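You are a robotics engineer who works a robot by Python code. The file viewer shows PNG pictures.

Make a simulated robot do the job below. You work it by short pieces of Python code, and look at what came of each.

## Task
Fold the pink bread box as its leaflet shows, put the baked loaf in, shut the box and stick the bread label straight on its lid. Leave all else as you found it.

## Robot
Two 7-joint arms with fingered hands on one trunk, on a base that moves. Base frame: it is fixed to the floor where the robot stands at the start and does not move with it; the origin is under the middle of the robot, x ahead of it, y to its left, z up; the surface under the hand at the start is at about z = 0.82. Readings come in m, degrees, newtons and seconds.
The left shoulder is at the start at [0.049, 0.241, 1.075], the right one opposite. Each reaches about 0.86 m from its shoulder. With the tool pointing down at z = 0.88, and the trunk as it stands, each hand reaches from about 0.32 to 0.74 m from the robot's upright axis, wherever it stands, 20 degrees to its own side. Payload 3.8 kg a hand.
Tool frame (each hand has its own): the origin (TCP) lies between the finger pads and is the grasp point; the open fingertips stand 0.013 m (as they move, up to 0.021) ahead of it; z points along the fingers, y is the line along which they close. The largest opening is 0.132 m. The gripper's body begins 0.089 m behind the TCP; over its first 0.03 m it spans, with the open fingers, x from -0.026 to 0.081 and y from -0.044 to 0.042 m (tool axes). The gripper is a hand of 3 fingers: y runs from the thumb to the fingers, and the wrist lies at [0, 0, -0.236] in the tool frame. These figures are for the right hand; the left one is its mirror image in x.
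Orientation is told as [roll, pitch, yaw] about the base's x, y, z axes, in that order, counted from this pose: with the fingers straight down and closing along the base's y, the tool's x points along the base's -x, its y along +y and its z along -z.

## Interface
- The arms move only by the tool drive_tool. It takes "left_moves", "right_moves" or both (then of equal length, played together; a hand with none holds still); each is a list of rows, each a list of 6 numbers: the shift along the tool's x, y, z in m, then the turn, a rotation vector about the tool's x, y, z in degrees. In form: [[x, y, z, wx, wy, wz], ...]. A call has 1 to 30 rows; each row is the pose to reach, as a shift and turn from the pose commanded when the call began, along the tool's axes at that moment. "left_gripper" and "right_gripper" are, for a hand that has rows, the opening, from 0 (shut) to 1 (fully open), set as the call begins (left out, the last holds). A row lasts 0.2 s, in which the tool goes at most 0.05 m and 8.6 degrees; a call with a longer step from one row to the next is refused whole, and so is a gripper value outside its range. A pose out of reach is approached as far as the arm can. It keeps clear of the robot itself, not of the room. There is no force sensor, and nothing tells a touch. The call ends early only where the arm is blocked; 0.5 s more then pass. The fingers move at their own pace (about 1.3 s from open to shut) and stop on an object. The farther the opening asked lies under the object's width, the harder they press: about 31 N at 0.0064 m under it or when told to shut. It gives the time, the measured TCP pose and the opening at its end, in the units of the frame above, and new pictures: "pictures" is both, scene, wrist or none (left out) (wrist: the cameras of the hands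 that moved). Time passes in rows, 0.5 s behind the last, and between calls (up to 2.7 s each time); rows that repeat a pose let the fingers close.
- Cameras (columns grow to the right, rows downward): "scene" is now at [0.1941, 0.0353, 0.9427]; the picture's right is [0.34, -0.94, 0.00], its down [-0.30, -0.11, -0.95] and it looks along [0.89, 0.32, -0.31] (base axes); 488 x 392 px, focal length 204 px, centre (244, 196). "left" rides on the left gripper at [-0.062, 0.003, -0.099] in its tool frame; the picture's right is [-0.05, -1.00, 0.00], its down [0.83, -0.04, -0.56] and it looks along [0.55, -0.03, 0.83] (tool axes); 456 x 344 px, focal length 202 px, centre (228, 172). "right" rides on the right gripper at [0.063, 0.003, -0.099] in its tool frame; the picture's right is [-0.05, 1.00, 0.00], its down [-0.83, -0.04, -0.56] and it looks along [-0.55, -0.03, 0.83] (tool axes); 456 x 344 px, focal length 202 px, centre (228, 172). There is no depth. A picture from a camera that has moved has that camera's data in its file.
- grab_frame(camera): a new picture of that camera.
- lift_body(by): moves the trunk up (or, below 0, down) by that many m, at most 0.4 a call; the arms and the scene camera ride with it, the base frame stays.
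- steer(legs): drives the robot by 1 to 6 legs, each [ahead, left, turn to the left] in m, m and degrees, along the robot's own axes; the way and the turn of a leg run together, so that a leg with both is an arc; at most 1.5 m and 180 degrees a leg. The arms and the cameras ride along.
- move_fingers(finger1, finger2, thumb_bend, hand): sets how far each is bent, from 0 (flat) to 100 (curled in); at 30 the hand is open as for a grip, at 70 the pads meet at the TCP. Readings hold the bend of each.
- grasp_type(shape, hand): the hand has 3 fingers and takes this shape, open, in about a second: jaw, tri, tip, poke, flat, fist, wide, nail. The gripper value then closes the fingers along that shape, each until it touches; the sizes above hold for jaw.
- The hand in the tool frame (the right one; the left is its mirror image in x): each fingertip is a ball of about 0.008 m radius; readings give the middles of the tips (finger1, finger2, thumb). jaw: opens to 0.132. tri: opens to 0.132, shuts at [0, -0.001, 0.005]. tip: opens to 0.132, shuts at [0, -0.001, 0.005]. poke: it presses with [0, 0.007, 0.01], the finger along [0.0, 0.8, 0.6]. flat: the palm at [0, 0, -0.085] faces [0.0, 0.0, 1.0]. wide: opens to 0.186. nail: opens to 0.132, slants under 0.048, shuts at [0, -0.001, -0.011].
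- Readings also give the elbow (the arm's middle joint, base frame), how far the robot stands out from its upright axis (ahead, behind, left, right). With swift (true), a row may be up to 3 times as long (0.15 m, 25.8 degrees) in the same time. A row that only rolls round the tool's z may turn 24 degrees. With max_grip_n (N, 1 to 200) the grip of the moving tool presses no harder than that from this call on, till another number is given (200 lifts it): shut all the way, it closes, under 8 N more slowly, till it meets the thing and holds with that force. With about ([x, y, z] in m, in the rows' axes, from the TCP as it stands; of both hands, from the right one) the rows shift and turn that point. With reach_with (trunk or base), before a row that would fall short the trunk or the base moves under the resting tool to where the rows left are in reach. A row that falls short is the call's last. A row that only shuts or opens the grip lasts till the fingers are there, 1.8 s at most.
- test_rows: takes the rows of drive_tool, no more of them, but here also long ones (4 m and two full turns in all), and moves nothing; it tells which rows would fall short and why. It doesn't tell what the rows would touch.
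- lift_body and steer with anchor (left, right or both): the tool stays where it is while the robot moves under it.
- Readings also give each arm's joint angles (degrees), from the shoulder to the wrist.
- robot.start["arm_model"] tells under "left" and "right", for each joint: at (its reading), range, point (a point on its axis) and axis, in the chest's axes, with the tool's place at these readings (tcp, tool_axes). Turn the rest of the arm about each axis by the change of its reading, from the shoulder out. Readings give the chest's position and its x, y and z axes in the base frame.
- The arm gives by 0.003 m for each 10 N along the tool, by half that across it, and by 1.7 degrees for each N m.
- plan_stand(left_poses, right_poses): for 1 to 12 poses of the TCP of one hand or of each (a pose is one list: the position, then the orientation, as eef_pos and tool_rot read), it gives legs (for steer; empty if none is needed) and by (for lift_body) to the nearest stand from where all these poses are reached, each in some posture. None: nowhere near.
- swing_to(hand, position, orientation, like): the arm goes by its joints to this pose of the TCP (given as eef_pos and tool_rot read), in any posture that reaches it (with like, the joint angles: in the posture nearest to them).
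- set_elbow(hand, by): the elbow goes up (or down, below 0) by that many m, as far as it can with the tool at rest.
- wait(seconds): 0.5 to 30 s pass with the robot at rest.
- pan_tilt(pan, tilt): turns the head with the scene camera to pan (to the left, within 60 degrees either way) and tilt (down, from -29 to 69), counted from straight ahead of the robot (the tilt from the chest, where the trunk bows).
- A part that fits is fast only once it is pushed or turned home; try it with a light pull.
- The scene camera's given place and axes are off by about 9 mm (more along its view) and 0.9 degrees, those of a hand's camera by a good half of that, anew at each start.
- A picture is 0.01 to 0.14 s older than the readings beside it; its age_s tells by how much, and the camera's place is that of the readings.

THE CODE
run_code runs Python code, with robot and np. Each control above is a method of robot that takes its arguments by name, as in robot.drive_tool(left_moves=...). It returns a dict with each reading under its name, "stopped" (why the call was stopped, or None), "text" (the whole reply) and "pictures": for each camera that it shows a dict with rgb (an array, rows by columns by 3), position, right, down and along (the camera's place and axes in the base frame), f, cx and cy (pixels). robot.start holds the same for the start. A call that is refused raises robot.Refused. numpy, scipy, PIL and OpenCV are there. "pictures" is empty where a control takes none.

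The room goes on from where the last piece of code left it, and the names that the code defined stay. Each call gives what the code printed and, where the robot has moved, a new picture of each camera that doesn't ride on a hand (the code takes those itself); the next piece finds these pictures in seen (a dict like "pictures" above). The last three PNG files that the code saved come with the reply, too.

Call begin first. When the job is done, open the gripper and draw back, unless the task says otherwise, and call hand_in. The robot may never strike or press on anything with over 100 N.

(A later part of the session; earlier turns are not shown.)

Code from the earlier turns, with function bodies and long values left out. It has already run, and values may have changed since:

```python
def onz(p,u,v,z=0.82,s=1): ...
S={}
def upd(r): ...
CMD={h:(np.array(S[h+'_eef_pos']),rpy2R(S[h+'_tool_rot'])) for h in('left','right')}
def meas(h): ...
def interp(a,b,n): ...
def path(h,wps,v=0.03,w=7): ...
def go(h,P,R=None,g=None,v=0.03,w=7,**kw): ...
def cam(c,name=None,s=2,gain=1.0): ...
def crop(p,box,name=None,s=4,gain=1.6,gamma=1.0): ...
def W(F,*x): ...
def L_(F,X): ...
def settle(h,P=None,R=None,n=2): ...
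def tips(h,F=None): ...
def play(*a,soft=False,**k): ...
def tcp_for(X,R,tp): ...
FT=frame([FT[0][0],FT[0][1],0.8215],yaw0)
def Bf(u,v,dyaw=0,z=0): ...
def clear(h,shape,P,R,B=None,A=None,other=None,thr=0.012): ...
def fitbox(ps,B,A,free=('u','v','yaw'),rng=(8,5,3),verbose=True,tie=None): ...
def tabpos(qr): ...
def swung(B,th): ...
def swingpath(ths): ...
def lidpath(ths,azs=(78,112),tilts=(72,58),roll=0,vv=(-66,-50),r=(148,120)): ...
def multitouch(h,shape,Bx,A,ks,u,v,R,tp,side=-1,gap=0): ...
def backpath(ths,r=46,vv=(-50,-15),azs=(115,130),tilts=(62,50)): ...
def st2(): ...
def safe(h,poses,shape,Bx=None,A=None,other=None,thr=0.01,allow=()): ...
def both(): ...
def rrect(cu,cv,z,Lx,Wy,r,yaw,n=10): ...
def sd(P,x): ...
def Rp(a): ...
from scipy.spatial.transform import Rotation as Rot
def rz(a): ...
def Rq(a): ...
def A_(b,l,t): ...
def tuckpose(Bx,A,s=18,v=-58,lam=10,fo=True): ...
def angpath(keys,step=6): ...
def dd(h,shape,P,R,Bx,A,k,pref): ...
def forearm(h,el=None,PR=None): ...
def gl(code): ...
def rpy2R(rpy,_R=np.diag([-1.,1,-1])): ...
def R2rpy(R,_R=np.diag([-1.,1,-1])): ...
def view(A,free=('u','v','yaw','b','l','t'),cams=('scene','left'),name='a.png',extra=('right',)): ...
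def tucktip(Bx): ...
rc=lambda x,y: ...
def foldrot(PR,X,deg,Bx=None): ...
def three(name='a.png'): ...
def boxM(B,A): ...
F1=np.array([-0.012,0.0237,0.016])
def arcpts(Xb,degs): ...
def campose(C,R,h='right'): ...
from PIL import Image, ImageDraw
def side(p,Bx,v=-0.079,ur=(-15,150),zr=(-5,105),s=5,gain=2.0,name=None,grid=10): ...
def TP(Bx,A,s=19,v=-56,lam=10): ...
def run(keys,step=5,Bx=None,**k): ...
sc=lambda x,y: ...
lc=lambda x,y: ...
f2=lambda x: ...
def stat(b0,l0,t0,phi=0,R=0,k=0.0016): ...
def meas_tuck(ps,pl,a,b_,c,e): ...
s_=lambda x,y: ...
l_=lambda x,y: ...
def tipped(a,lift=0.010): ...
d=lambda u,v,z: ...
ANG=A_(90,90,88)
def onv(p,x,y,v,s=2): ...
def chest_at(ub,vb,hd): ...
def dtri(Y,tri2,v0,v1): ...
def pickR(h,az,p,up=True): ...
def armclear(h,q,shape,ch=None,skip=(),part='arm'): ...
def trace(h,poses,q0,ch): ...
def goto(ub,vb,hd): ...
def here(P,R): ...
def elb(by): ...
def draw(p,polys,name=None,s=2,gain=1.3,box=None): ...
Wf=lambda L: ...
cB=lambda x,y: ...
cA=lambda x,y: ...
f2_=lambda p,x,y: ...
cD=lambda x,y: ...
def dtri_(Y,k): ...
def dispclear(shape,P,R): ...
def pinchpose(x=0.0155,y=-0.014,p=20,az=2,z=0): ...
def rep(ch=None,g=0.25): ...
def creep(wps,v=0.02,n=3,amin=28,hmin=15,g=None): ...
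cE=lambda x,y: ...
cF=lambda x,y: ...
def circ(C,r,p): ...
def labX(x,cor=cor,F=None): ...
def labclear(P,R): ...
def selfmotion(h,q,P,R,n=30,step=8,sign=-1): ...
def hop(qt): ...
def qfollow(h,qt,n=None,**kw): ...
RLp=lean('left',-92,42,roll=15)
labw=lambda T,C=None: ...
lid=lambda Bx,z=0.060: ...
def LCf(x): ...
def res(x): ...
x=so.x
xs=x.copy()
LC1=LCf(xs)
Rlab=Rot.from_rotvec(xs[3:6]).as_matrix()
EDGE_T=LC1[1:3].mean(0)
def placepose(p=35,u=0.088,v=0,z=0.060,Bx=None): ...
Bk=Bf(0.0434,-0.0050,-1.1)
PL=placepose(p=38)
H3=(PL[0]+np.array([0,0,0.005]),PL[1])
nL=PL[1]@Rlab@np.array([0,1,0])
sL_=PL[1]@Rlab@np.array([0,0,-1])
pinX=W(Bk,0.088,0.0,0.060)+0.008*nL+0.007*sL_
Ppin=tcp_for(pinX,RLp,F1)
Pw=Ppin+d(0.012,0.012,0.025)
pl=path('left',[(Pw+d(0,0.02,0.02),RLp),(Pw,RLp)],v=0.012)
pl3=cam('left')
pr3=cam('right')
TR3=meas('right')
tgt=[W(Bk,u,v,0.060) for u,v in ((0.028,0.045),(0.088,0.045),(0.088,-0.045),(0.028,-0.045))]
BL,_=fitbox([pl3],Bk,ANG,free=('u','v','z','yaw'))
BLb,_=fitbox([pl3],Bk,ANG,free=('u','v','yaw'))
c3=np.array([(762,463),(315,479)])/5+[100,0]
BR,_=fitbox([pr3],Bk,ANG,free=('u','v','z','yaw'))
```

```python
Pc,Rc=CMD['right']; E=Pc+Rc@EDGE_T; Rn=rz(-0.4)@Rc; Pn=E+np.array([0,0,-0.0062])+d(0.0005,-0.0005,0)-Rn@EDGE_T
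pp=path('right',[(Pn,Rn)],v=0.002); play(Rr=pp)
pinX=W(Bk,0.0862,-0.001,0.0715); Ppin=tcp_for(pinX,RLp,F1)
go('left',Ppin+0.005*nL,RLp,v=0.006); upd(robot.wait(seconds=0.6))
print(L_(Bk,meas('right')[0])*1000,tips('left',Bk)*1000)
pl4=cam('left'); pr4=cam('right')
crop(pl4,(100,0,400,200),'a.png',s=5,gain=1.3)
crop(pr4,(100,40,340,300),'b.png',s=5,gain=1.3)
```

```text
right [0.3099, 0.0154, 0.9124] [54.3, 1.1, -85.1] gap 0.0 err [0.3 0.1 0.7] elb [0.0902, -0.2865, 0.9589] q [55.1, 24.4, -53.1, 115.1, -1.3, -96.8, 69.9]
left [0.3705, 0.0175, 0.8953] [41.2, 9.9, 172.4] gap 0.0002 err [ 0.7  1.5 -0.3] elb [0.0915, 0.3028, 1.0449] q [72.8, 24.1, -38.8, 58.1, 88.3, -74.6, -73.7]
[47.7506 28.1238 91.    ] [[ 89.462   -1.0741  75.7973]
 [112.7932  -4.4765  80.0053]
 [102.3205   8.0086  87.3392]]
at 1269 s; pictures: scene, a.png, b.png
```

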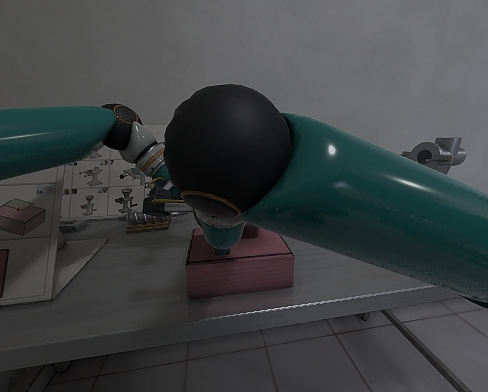

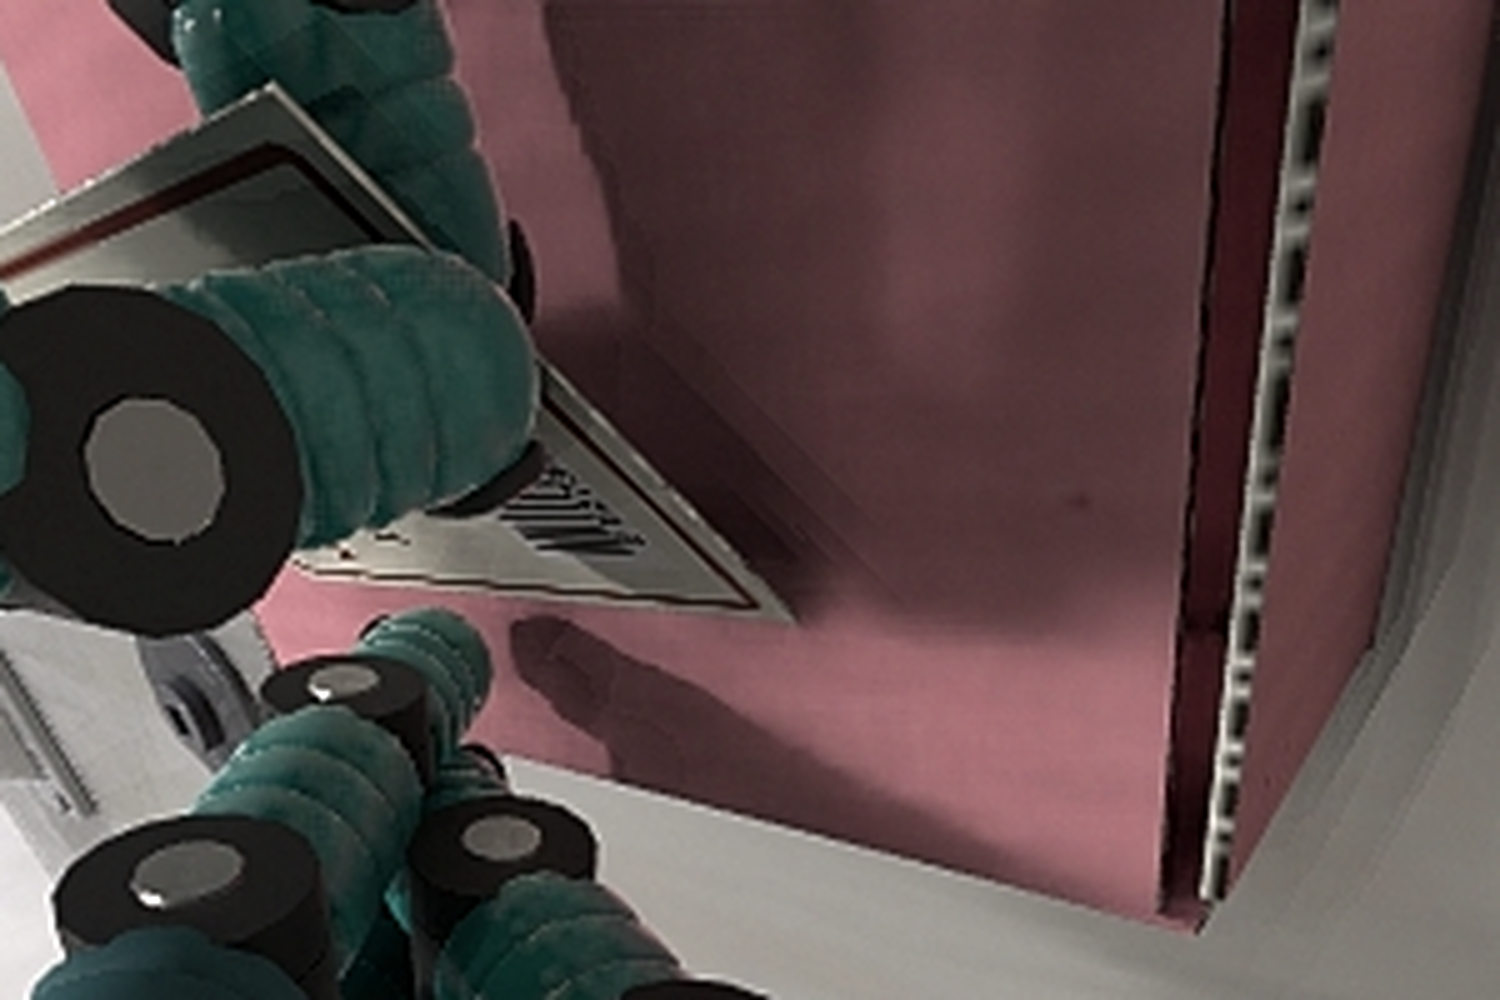

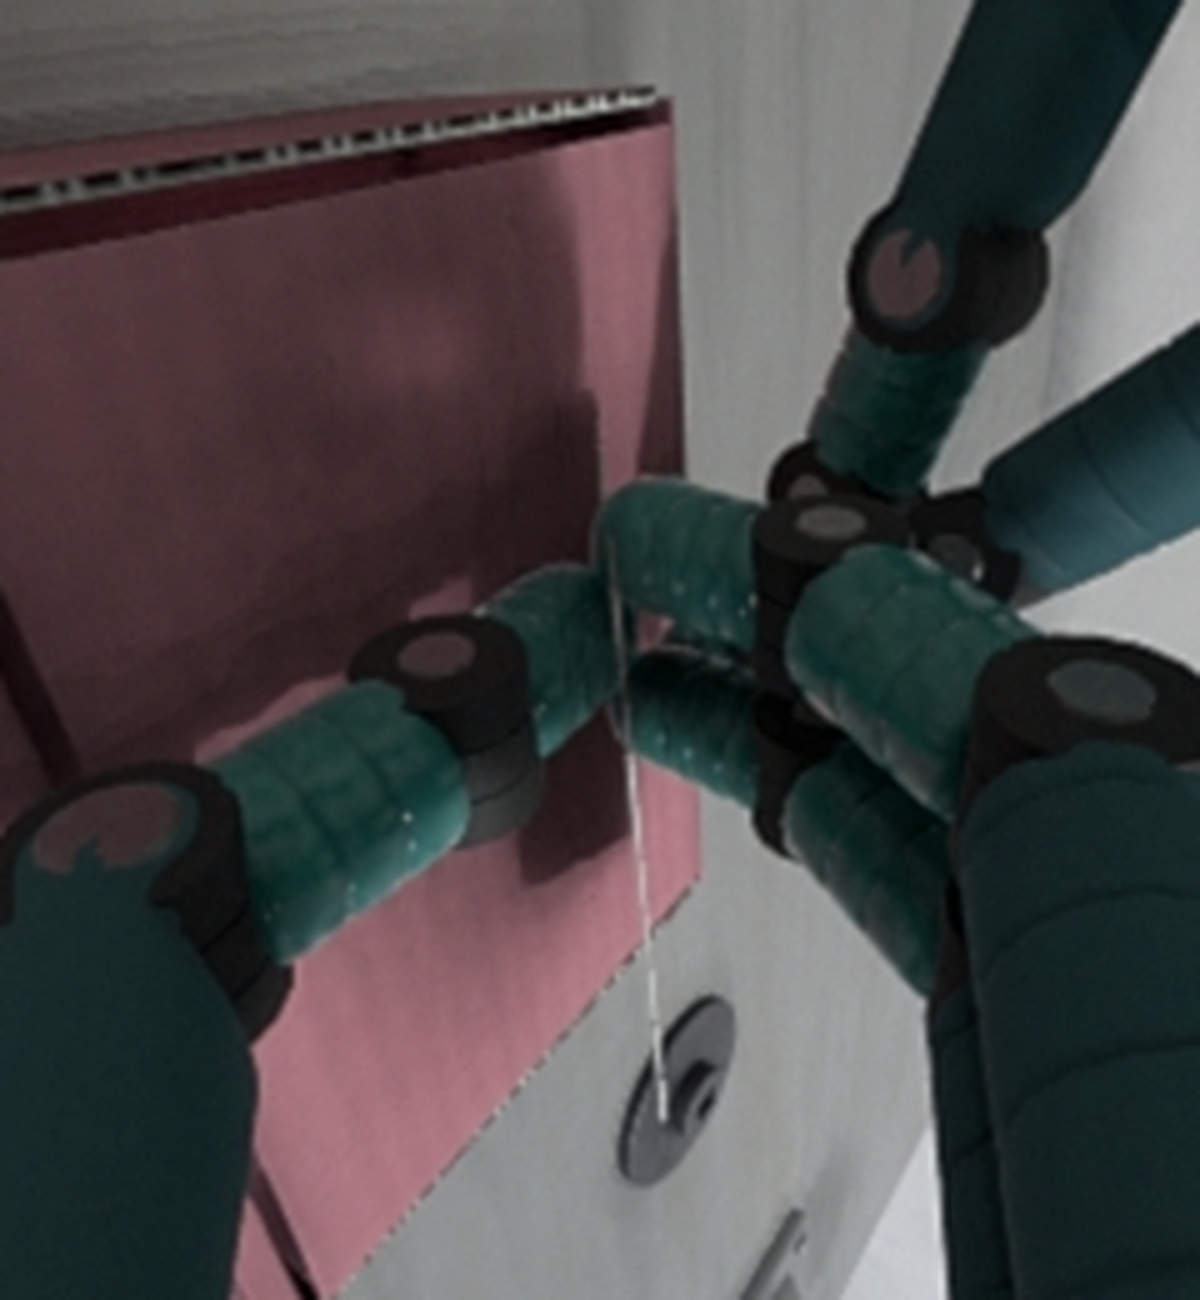

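```python
BL,_=fitbox([pl4],Bk,ANG,free=('u','v','z','yaw'))
c4=np.array([(797,622),(295,568)])/5+[100,0]
print('lid corners',[ (L_(BL,onz(pl4,*(np.array(c)/5+[100,0]),z=BL[0][2]+0.060))*1000).round(1).tolist() for c in ((1157,912),(620,780),(1220,0))])
for h in (0.058,0.060,0.062,0.064):
    X=[L_(BL,onz(pl4,*c,z=BL[0][2]+h))*1000 for c in c4]; print(h,np.round(X,1).tolist(),np.linalg.norm(X[0]-X[1]).round(1))
T=pl4['tool']; Fq=np.array(S['left_fingertips']); print(Fq)
tipw=T[0]+T[1]@F1; print(L_(BL,tipw)*1000)
draw(pl4,[circ(tipw,0.008,pl4),lid(BL),[W(BL,u,v,0.060) for u,v in ((0.028,0.045),(0.088,0.045),(0.088,-0.045),(0.028,-0.045))]],'a.png',s=5,gain=1.3,box=(100,0,400,200))
```

```text
fit {'u': 40.7, 'v': -4.9, 'z': 0.1, 'yaw': -1.5} med 0.2 {'floor': 6, 'sL': 9, 'b': 28, 'l': 25, 'sR': 6}
lid corners [[112.0, 77.7, 60.0], [112.9, 11.6, 60.0], [48.7, 76.9, 60.0]]
0.058 [[89.1, 41.6, 58.0], [89.0, -55.7, 58.0]] 97.3
0.06 [[88.1, 43.1, 60.0], [88.0, -51.7, 60.0]] 94.8
0.062 [[87.1, 44.6, 62.0], [87.0, -47.7, 62.0]] 92.3
0.064 [[86.1, 46.1, 64.0], [86.0, -43.7, 64.0]] 89.8
[[-0.0123  0.0251  0.0169]
 [ 0.0116  0.024   0.0158]
 [ 0.0002  0.0227  0.0021]]
[92.7951  0.986  75.4882]
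at 1269 s; pictures: a.png
```

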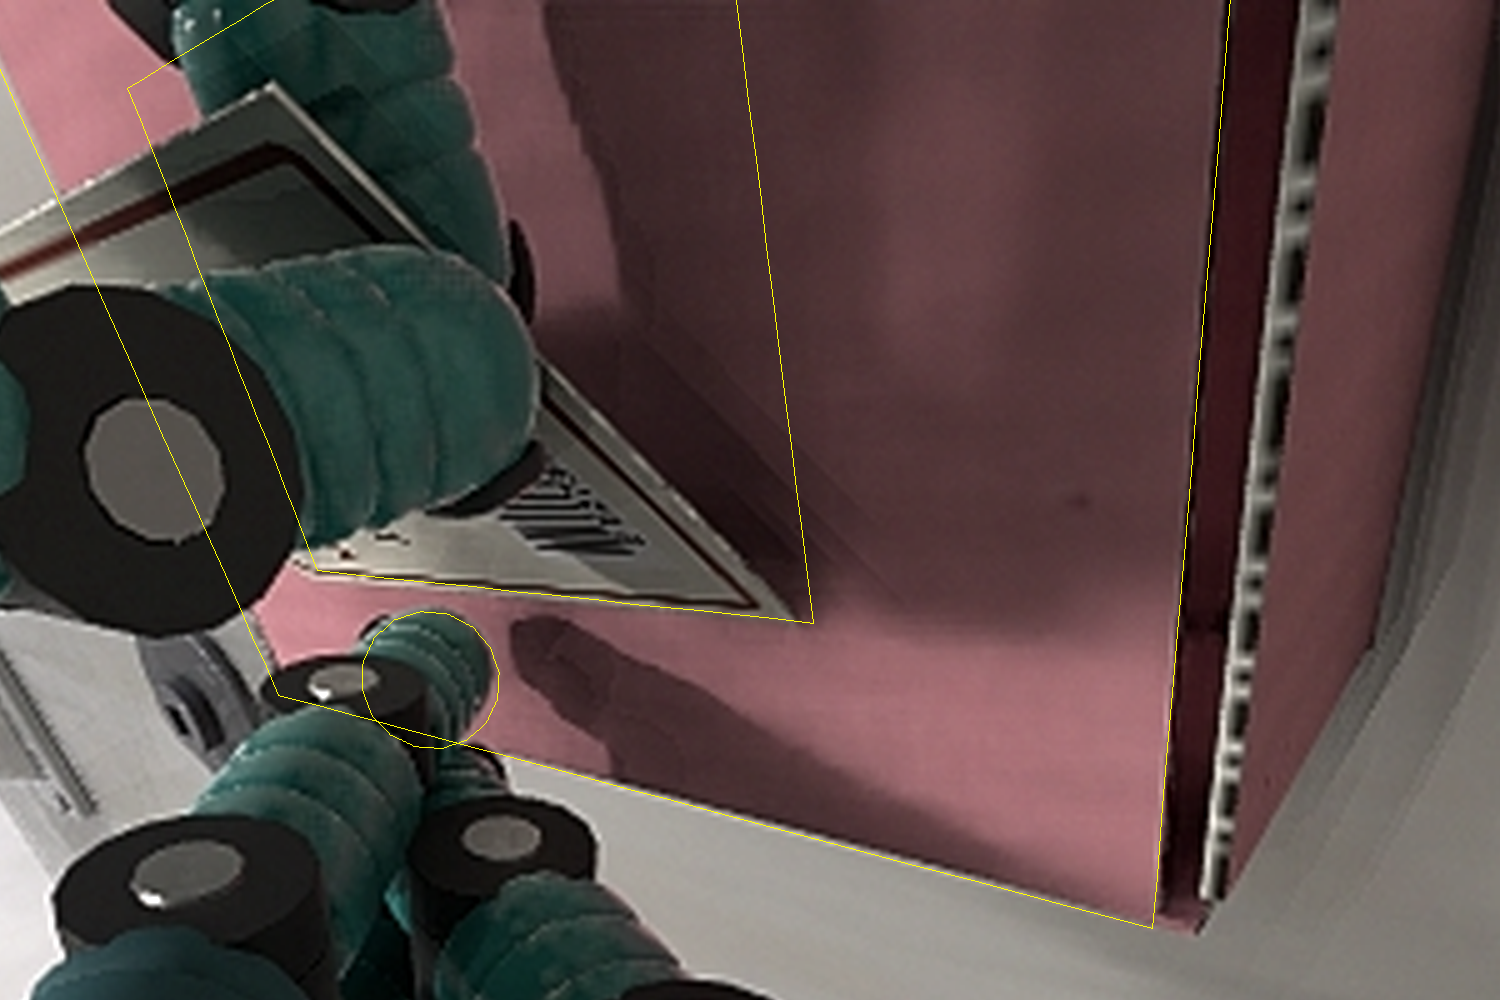

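```python
Pr,Rr_=CMD['right']; Pl,Rl=CMD['left']
Ln=(Pl+d(-0.0075,0,-0.0035),Rl); Rn_=(Pr+np.array([0,0,-0.001]),Rr_)
play(L=interp((Pl,Rl),Ln,6),Rr=interp((Pr,Rr_),Rn_,6)); upd(robot.wait(seconds=0.5))
print(L_(Bk,meas('right')[0])*1000,tips('left',Bk)*1000)
pl5=cam('left'); pr5=cam('right')
crop(pl5,(100,0,400,200),'a.png',s=5,gain=1.3)
crop(pr5,(100,40,340,300),'b.png',s=5,gain=1.3)
```

```text
left [0.3615, 0.0146, 0.8914] [41.2, 9.9, 172.5] gap 0.0002 err [-0.8 -0.8 -0.7] elb [0.089, 0.311, 1.0419] q [72.0, 25.4, -40.7, 61.2, 89.4, -73.1, -72.0]
right [0.3108, 0.0152, 0.9102] [54.3, 1.1, -85.1] gap 0.0 err [ 1.2 -0.1 -0.5] elb [0.0882, -0.2878, 0.9598] q [54.8, 24.5, -53.1, 115.0, -1.4, -96.4, 69.9]
[48.5404 27.9617 88.7   ] [[ 80.2629  -3.3716  71.6457]
 [103.5936  -6.7741  75.8564]
 [ 93.1145   5.6955  83.2074]]
at 1271 s; pictures: scene, a.png, b.png
```

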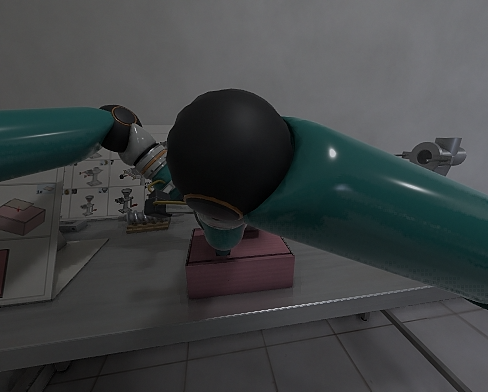

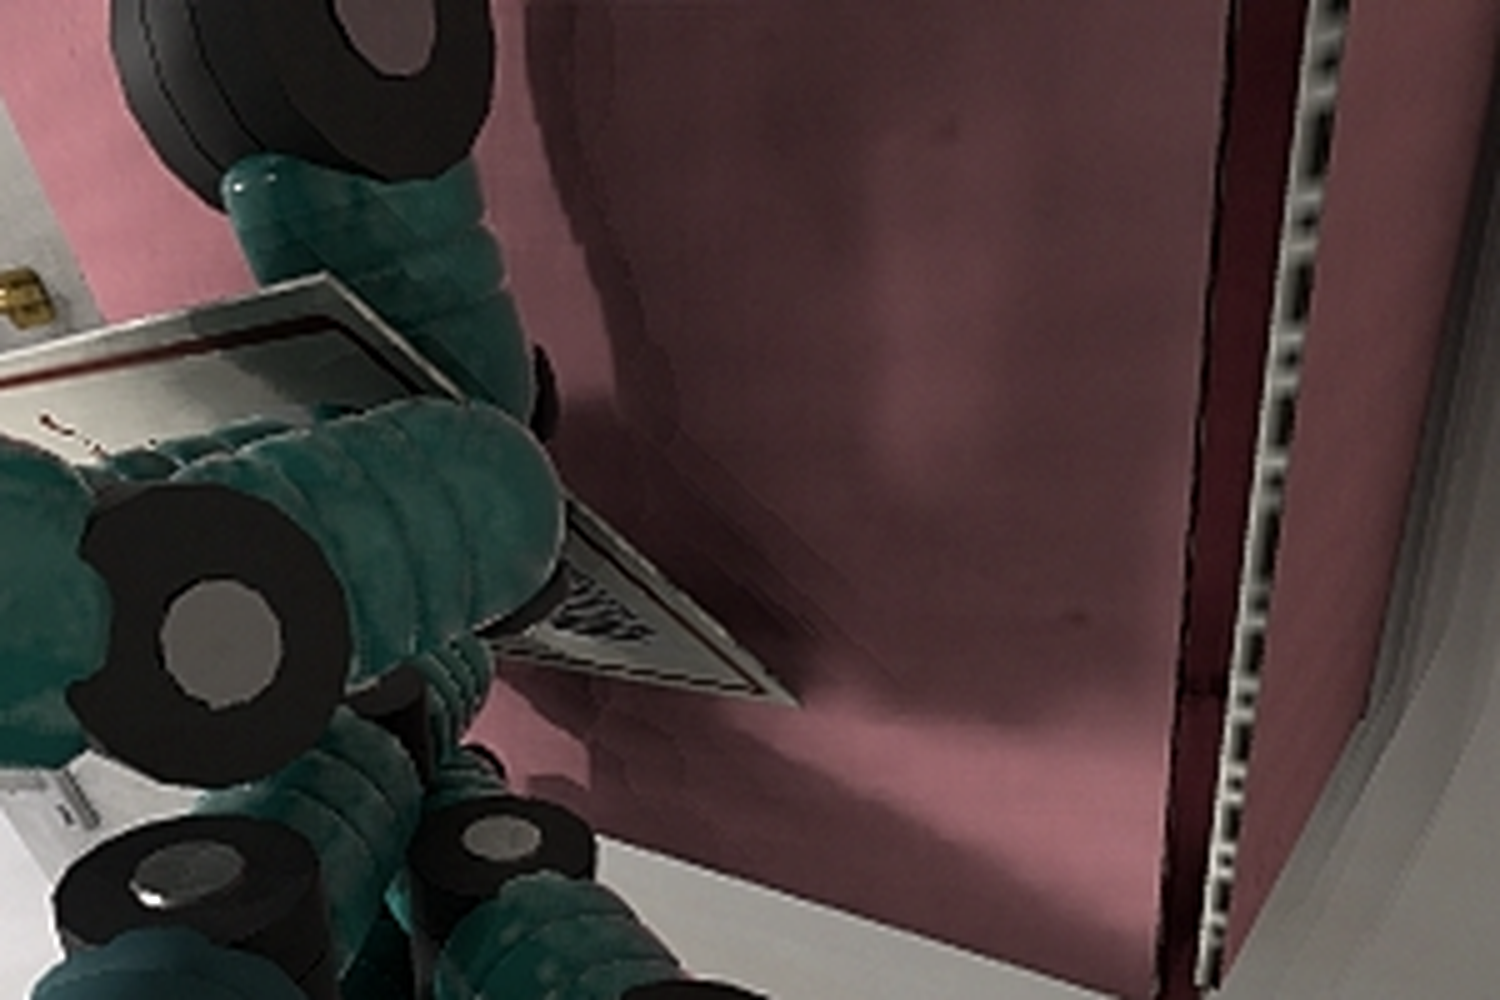

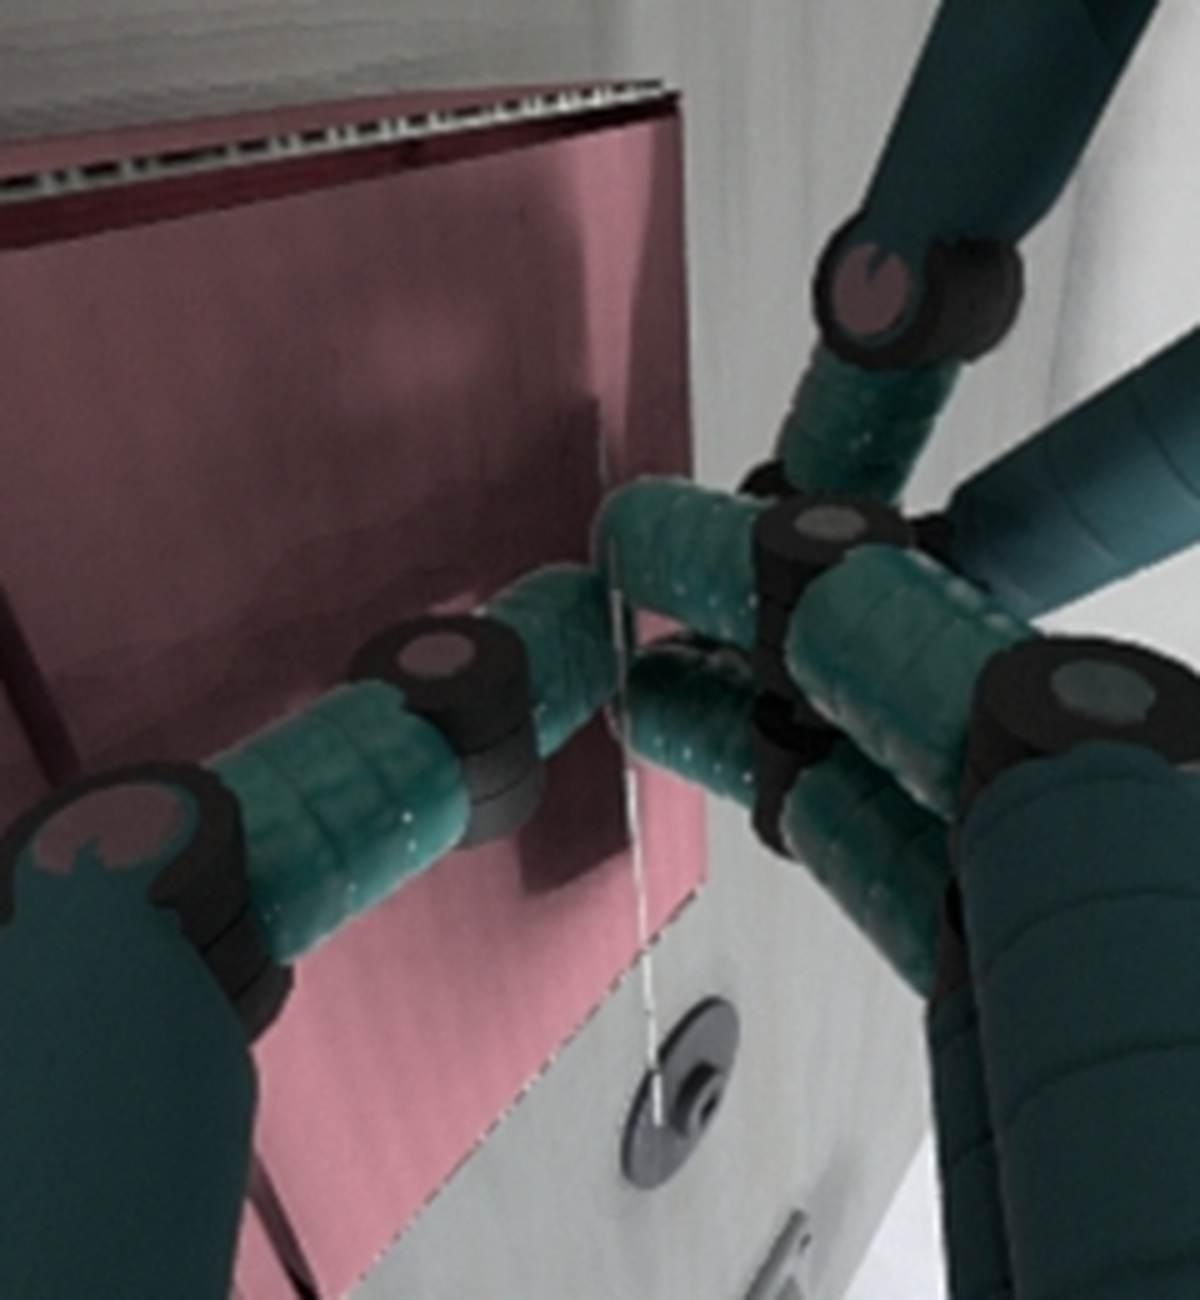

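```python
Pl,Rl=CMD['left']
play(L=interp((Pl,Rl),(Pl+d(0,0,-0.0018),Rl),3))
pl6=cam('left'); pr6=cam('right')
a=Image.new('RGB',(1400,700)); a.paste(crop(pl5,(150,70,290,170),s=5,gain=1.4),(0,0)); a.paste(crop(pl6,(150,70,290,170),s=5,gain=1.4),(700,0)); a.save('a.png')
a=Image.new('RGB',(1400,1100)); a.paste(crop(pr5,(120,50,260,270),s=5,gain=1.4),(0,0)); a.paste(crop(pr6,(120,50,260,270),s=5,gain=1.4),(700,0)); a.save('b.png')
print(tips('left',Bk)*1000,S['left_bend'],S['right_bend'])
```

```text
left [0.3619, 0.0159, 0.8905] [41.2, 9.9, 172.5] gap 0.0002 err [-0.4  0.5  0.2] elb [0.0868, 0.3103, 1.0446] q [71.7, 25.4, -40.7, 61.2, 89.3, -73.0, -72.1]
[[ 80.8174  -2.0398  70.6457]
 [104.154   -5.4015  74.8564]
 [ 93.6532   7.0497  82.2074]] [56.0, 56.0, 16.0] [71.0, 71.0, 70.0]
at 1271 s; pictures: scene, a.png, b.png
```

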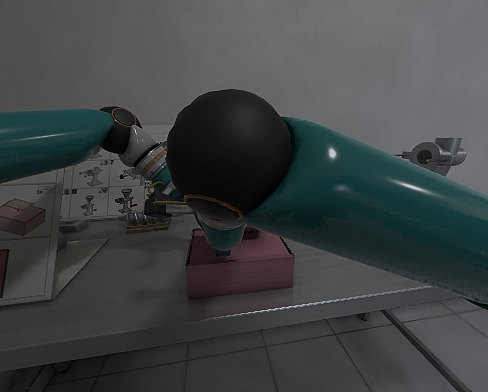

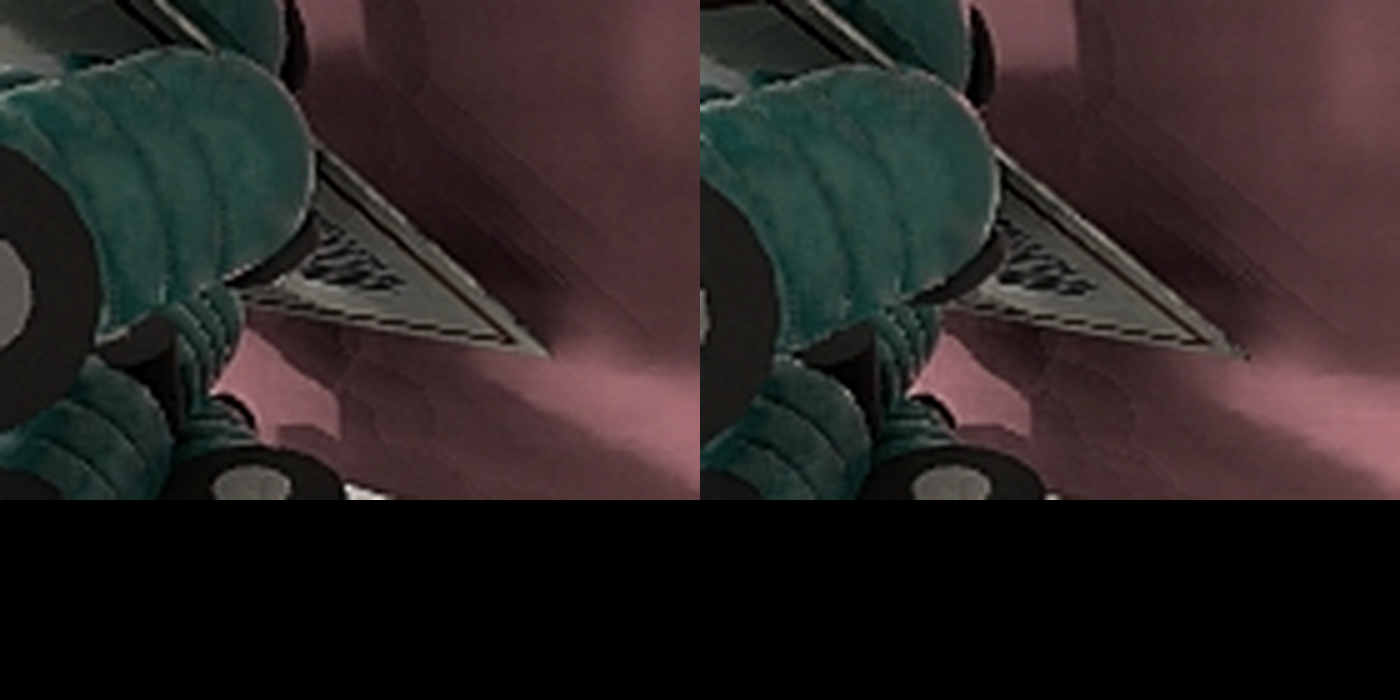

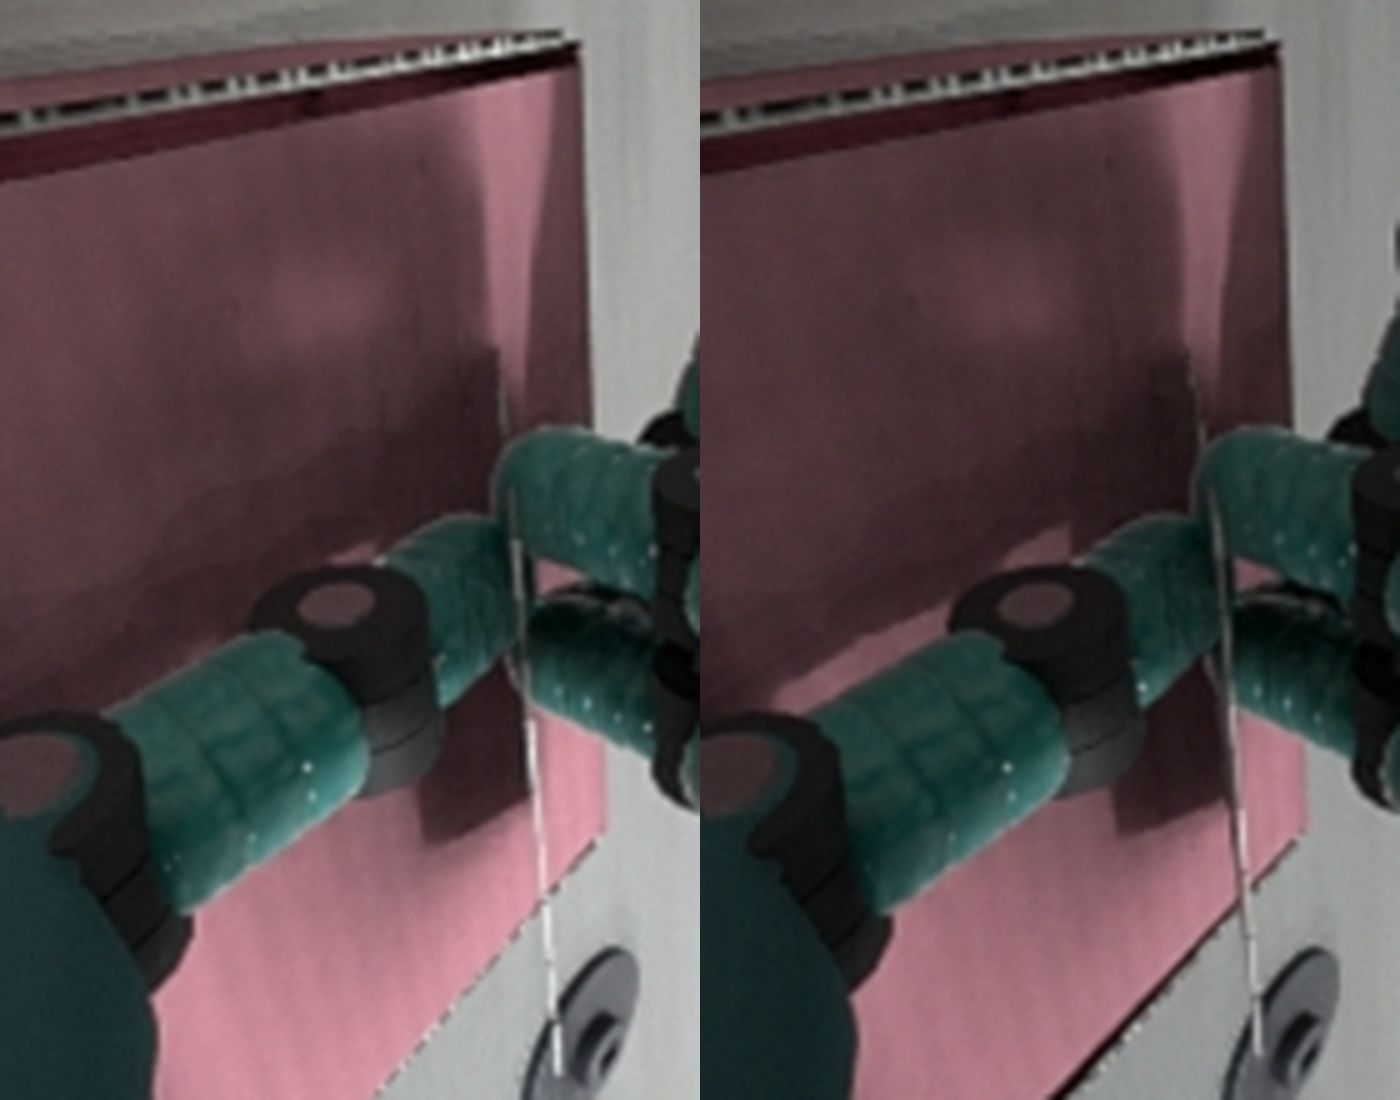

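```python
upd(robot.move_fingers(finger1=66.5,finger2=66.5,hand='right')); print(S['right_fingertips'],S['right_bend'])
pl7=cam('left'); pr7=cam('right')
crop(pl7,(100,0,400,200),'a.png',s=5,gain=1.3)
crop(pr7,(100,40,340,300),'b.png',s=5,gain=1.3)
```

```text
[[0.0112, 0.0131, 0.0043], [-0.0116, 0.0137, 0.0037], [-0.0008, -0.0065, 0.0031]] [67.0, 67.0, 71.0]
at 1272 s; pictures: scene, a.png, b.png
```

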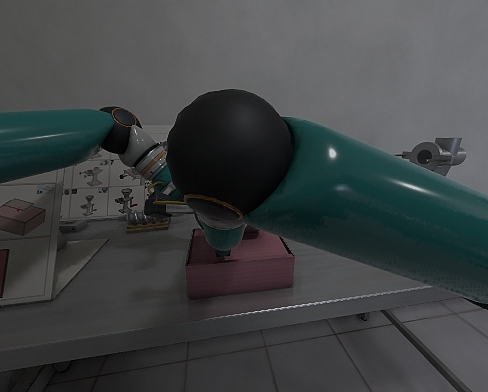

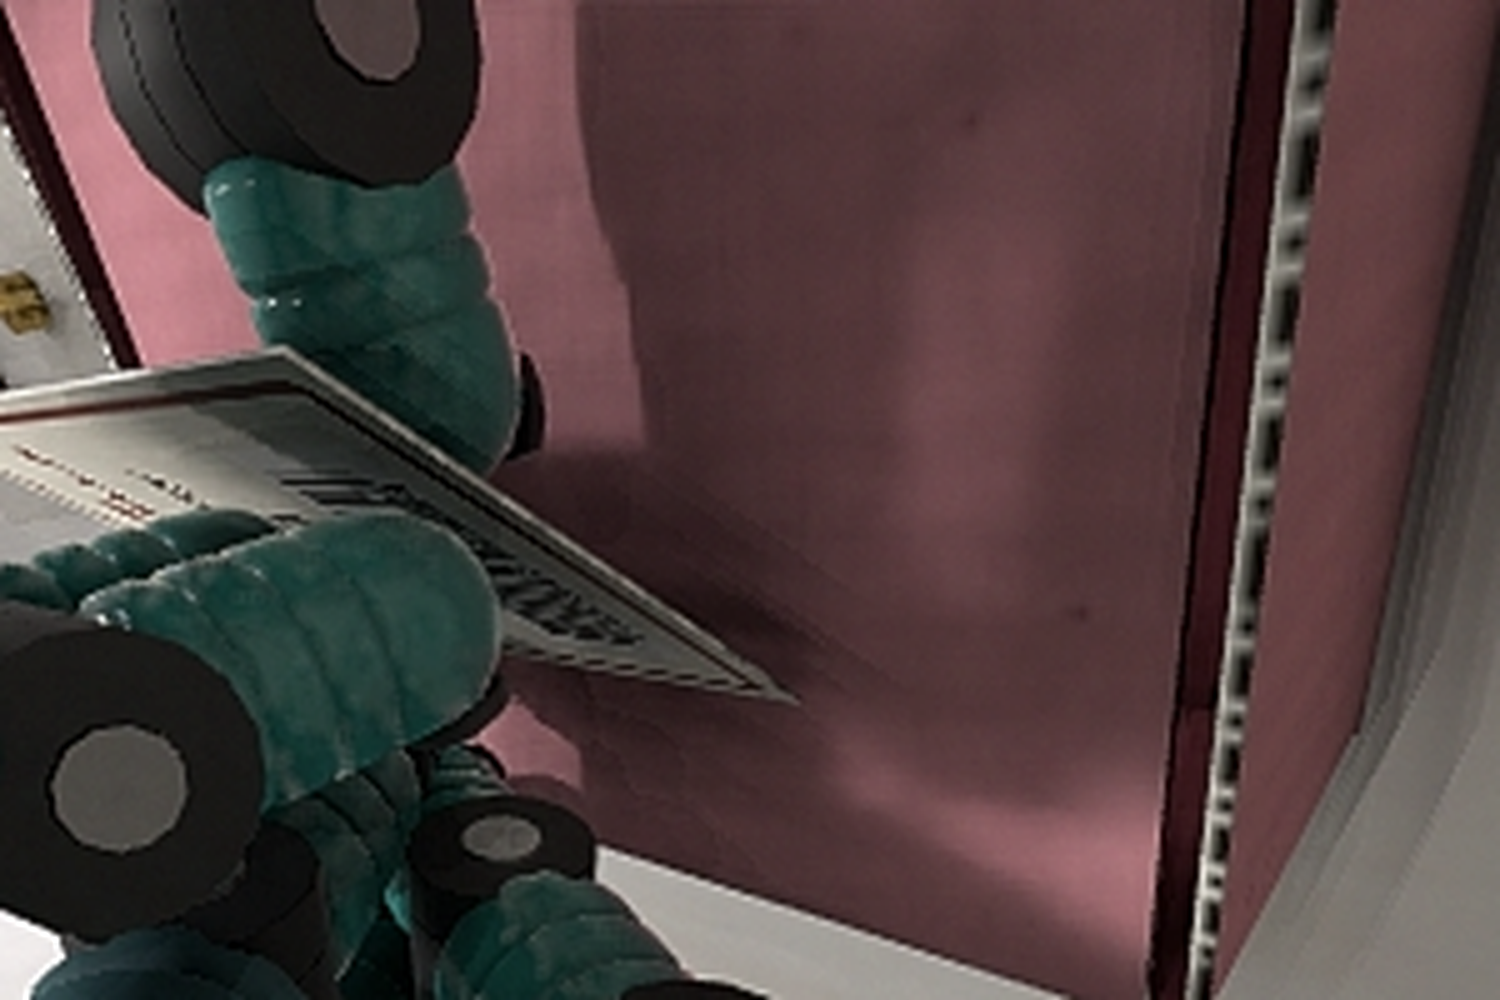

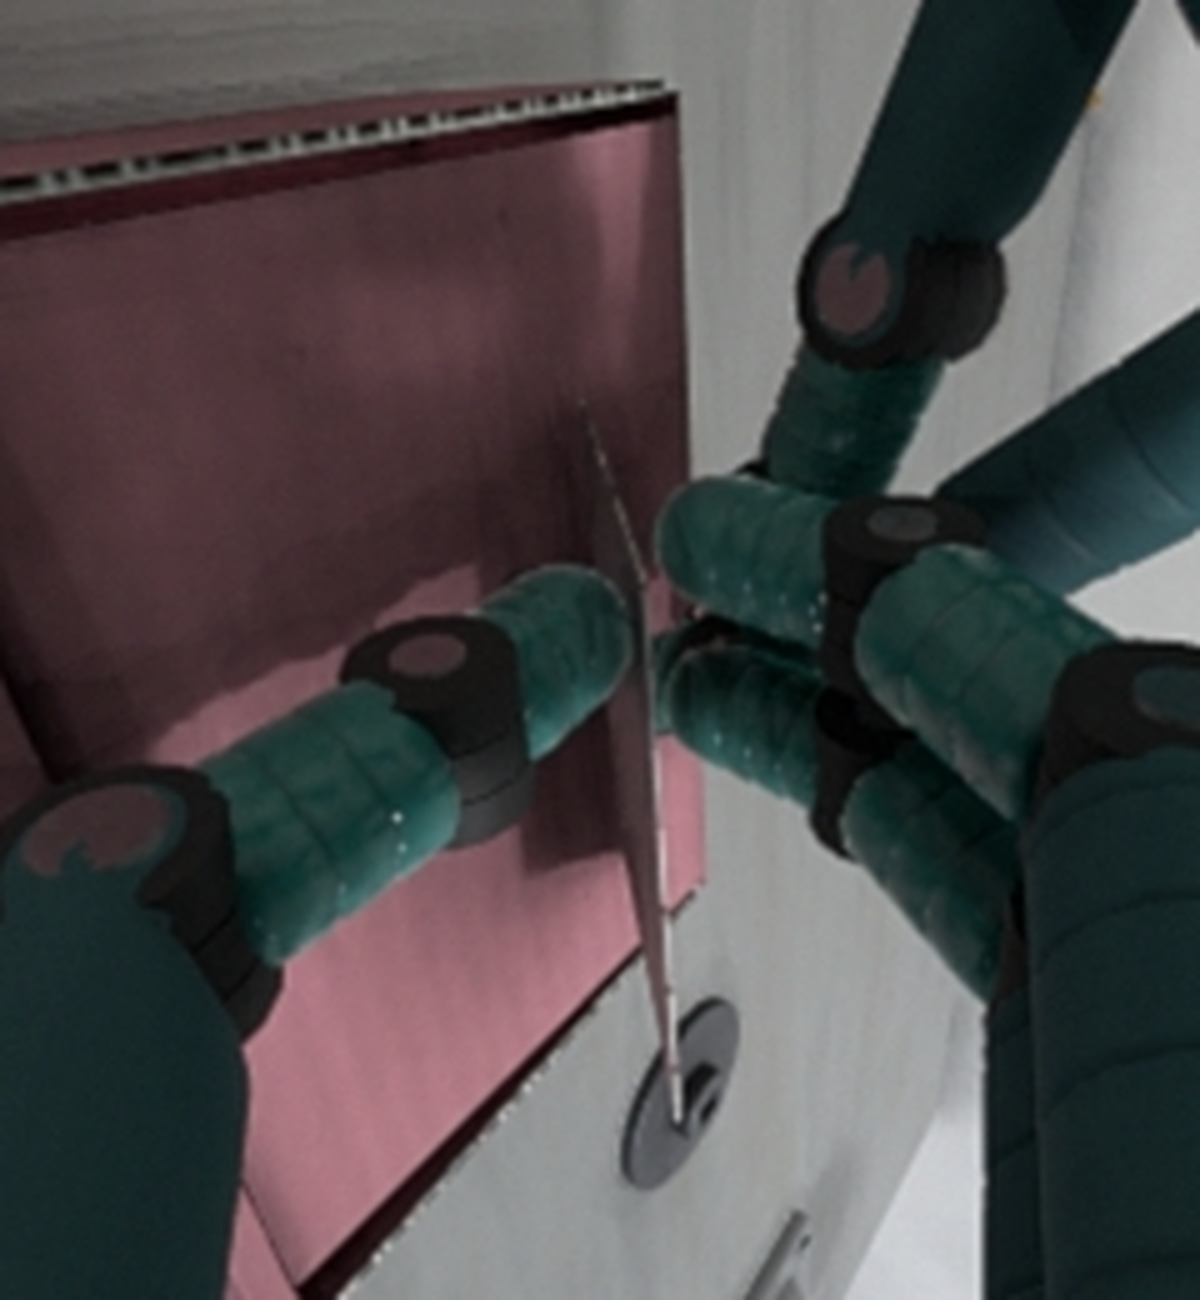

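```python
Pr,Rr_=CMD['right']
play(Rr=interp((Pr,Rr_),(Pr+Rr_@np.array([0,-0.001,-0.009]),Rr_),6))
pl8=cam('left'); pr8=cam('right')
crop(pl8,(100,0,400,200),'a.png',s=5,gain=1.3)
crop(pr8,(100,40,340,300),'b.png',s=5,gain=1.3)
```

```text
right [0.3023, 0.0161, 0.9162] [54.4, 1.1, -85.0] gap 0.0068 err [0.6 1.5 1.1] elb [0.0872, -0.2845, 0.9578] q [54.8, 24.3, -53.1, 116.7, -1.6, -98.2, 69.8]
at 1274 s; pictures: scene, a.png, b.png
```

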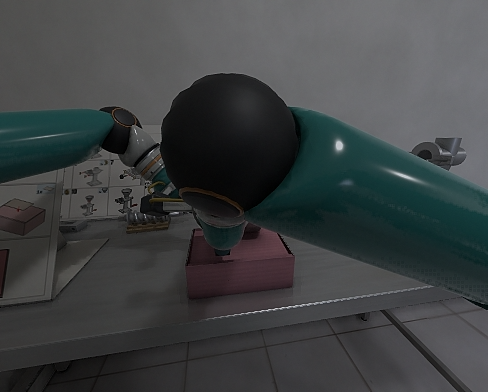

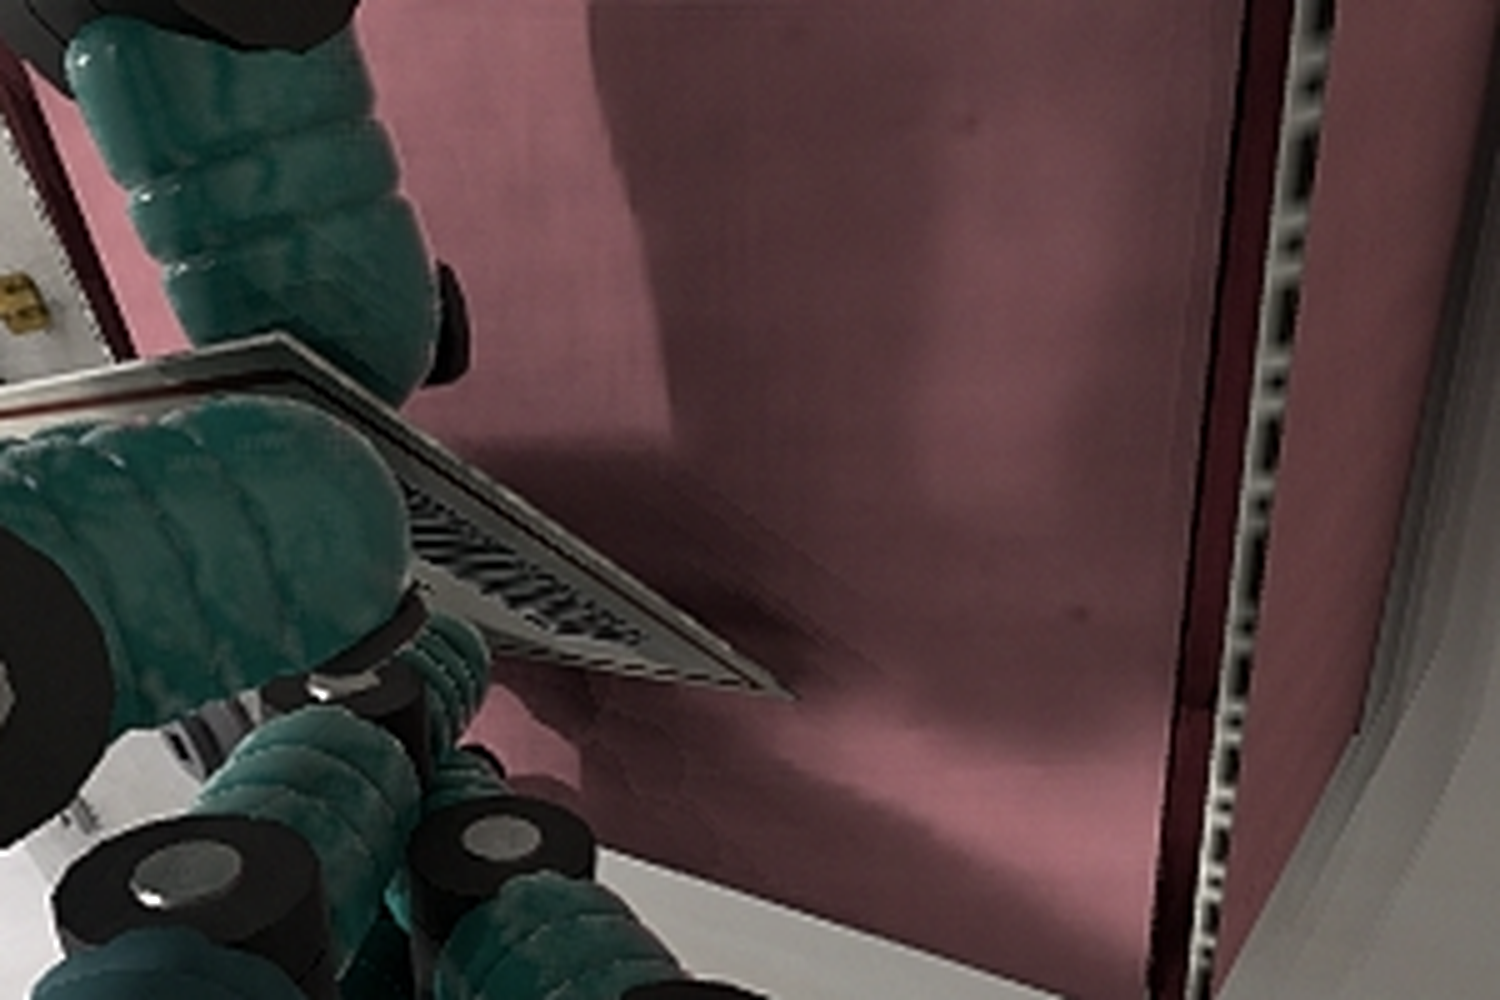

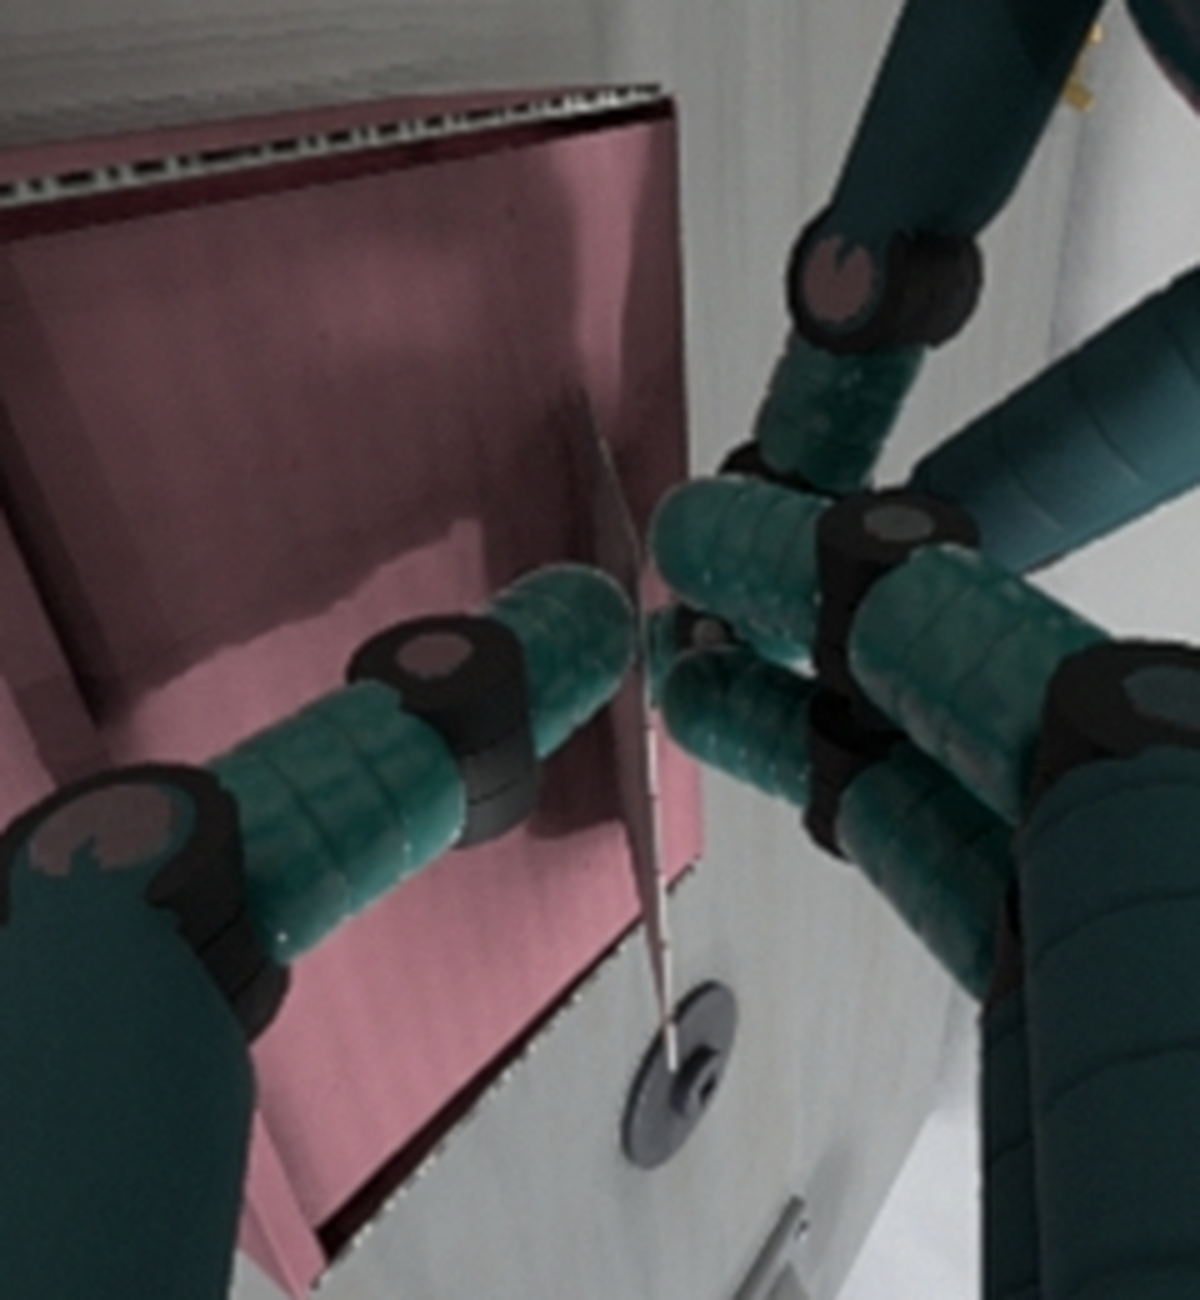

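```python
Pr,Rr_=CMD['right']
pp=path('right',[(Pr+Rr_@np.array([0,-0.002,-0.012]),Rr_),(Pr+Rr_@np.array([0,-0.002,-0.012])+d(-0.022,0,0.002),Rr_)],v=0.002)
safe('right',pp,0.05,Bk,ANG,thr=0.008)
play(Rr=pp); upd(robot.wait(seconds=0.5))
pl9=cam('left'); pr9=cam('right')
crop(pl9,(0,0,456,250),'a.png',s=3,gain=1.3)
crop(pr9,(40,40,340,300),'b.png',s=4,gain=1.3)
```

```text
right [0.2705, 0.0127, 0.9217] [54.4, 0.8, -85.2] gap 0.0082 err [ 1.6  0.8 -0.7] elb [0.0806, -0.2854, 0.954] q [53.7, 23.7, -55.0, 122.5, -3.4, -103.9, 70.7]
at 1278 s; pictures: scene, a.png, b.png
```

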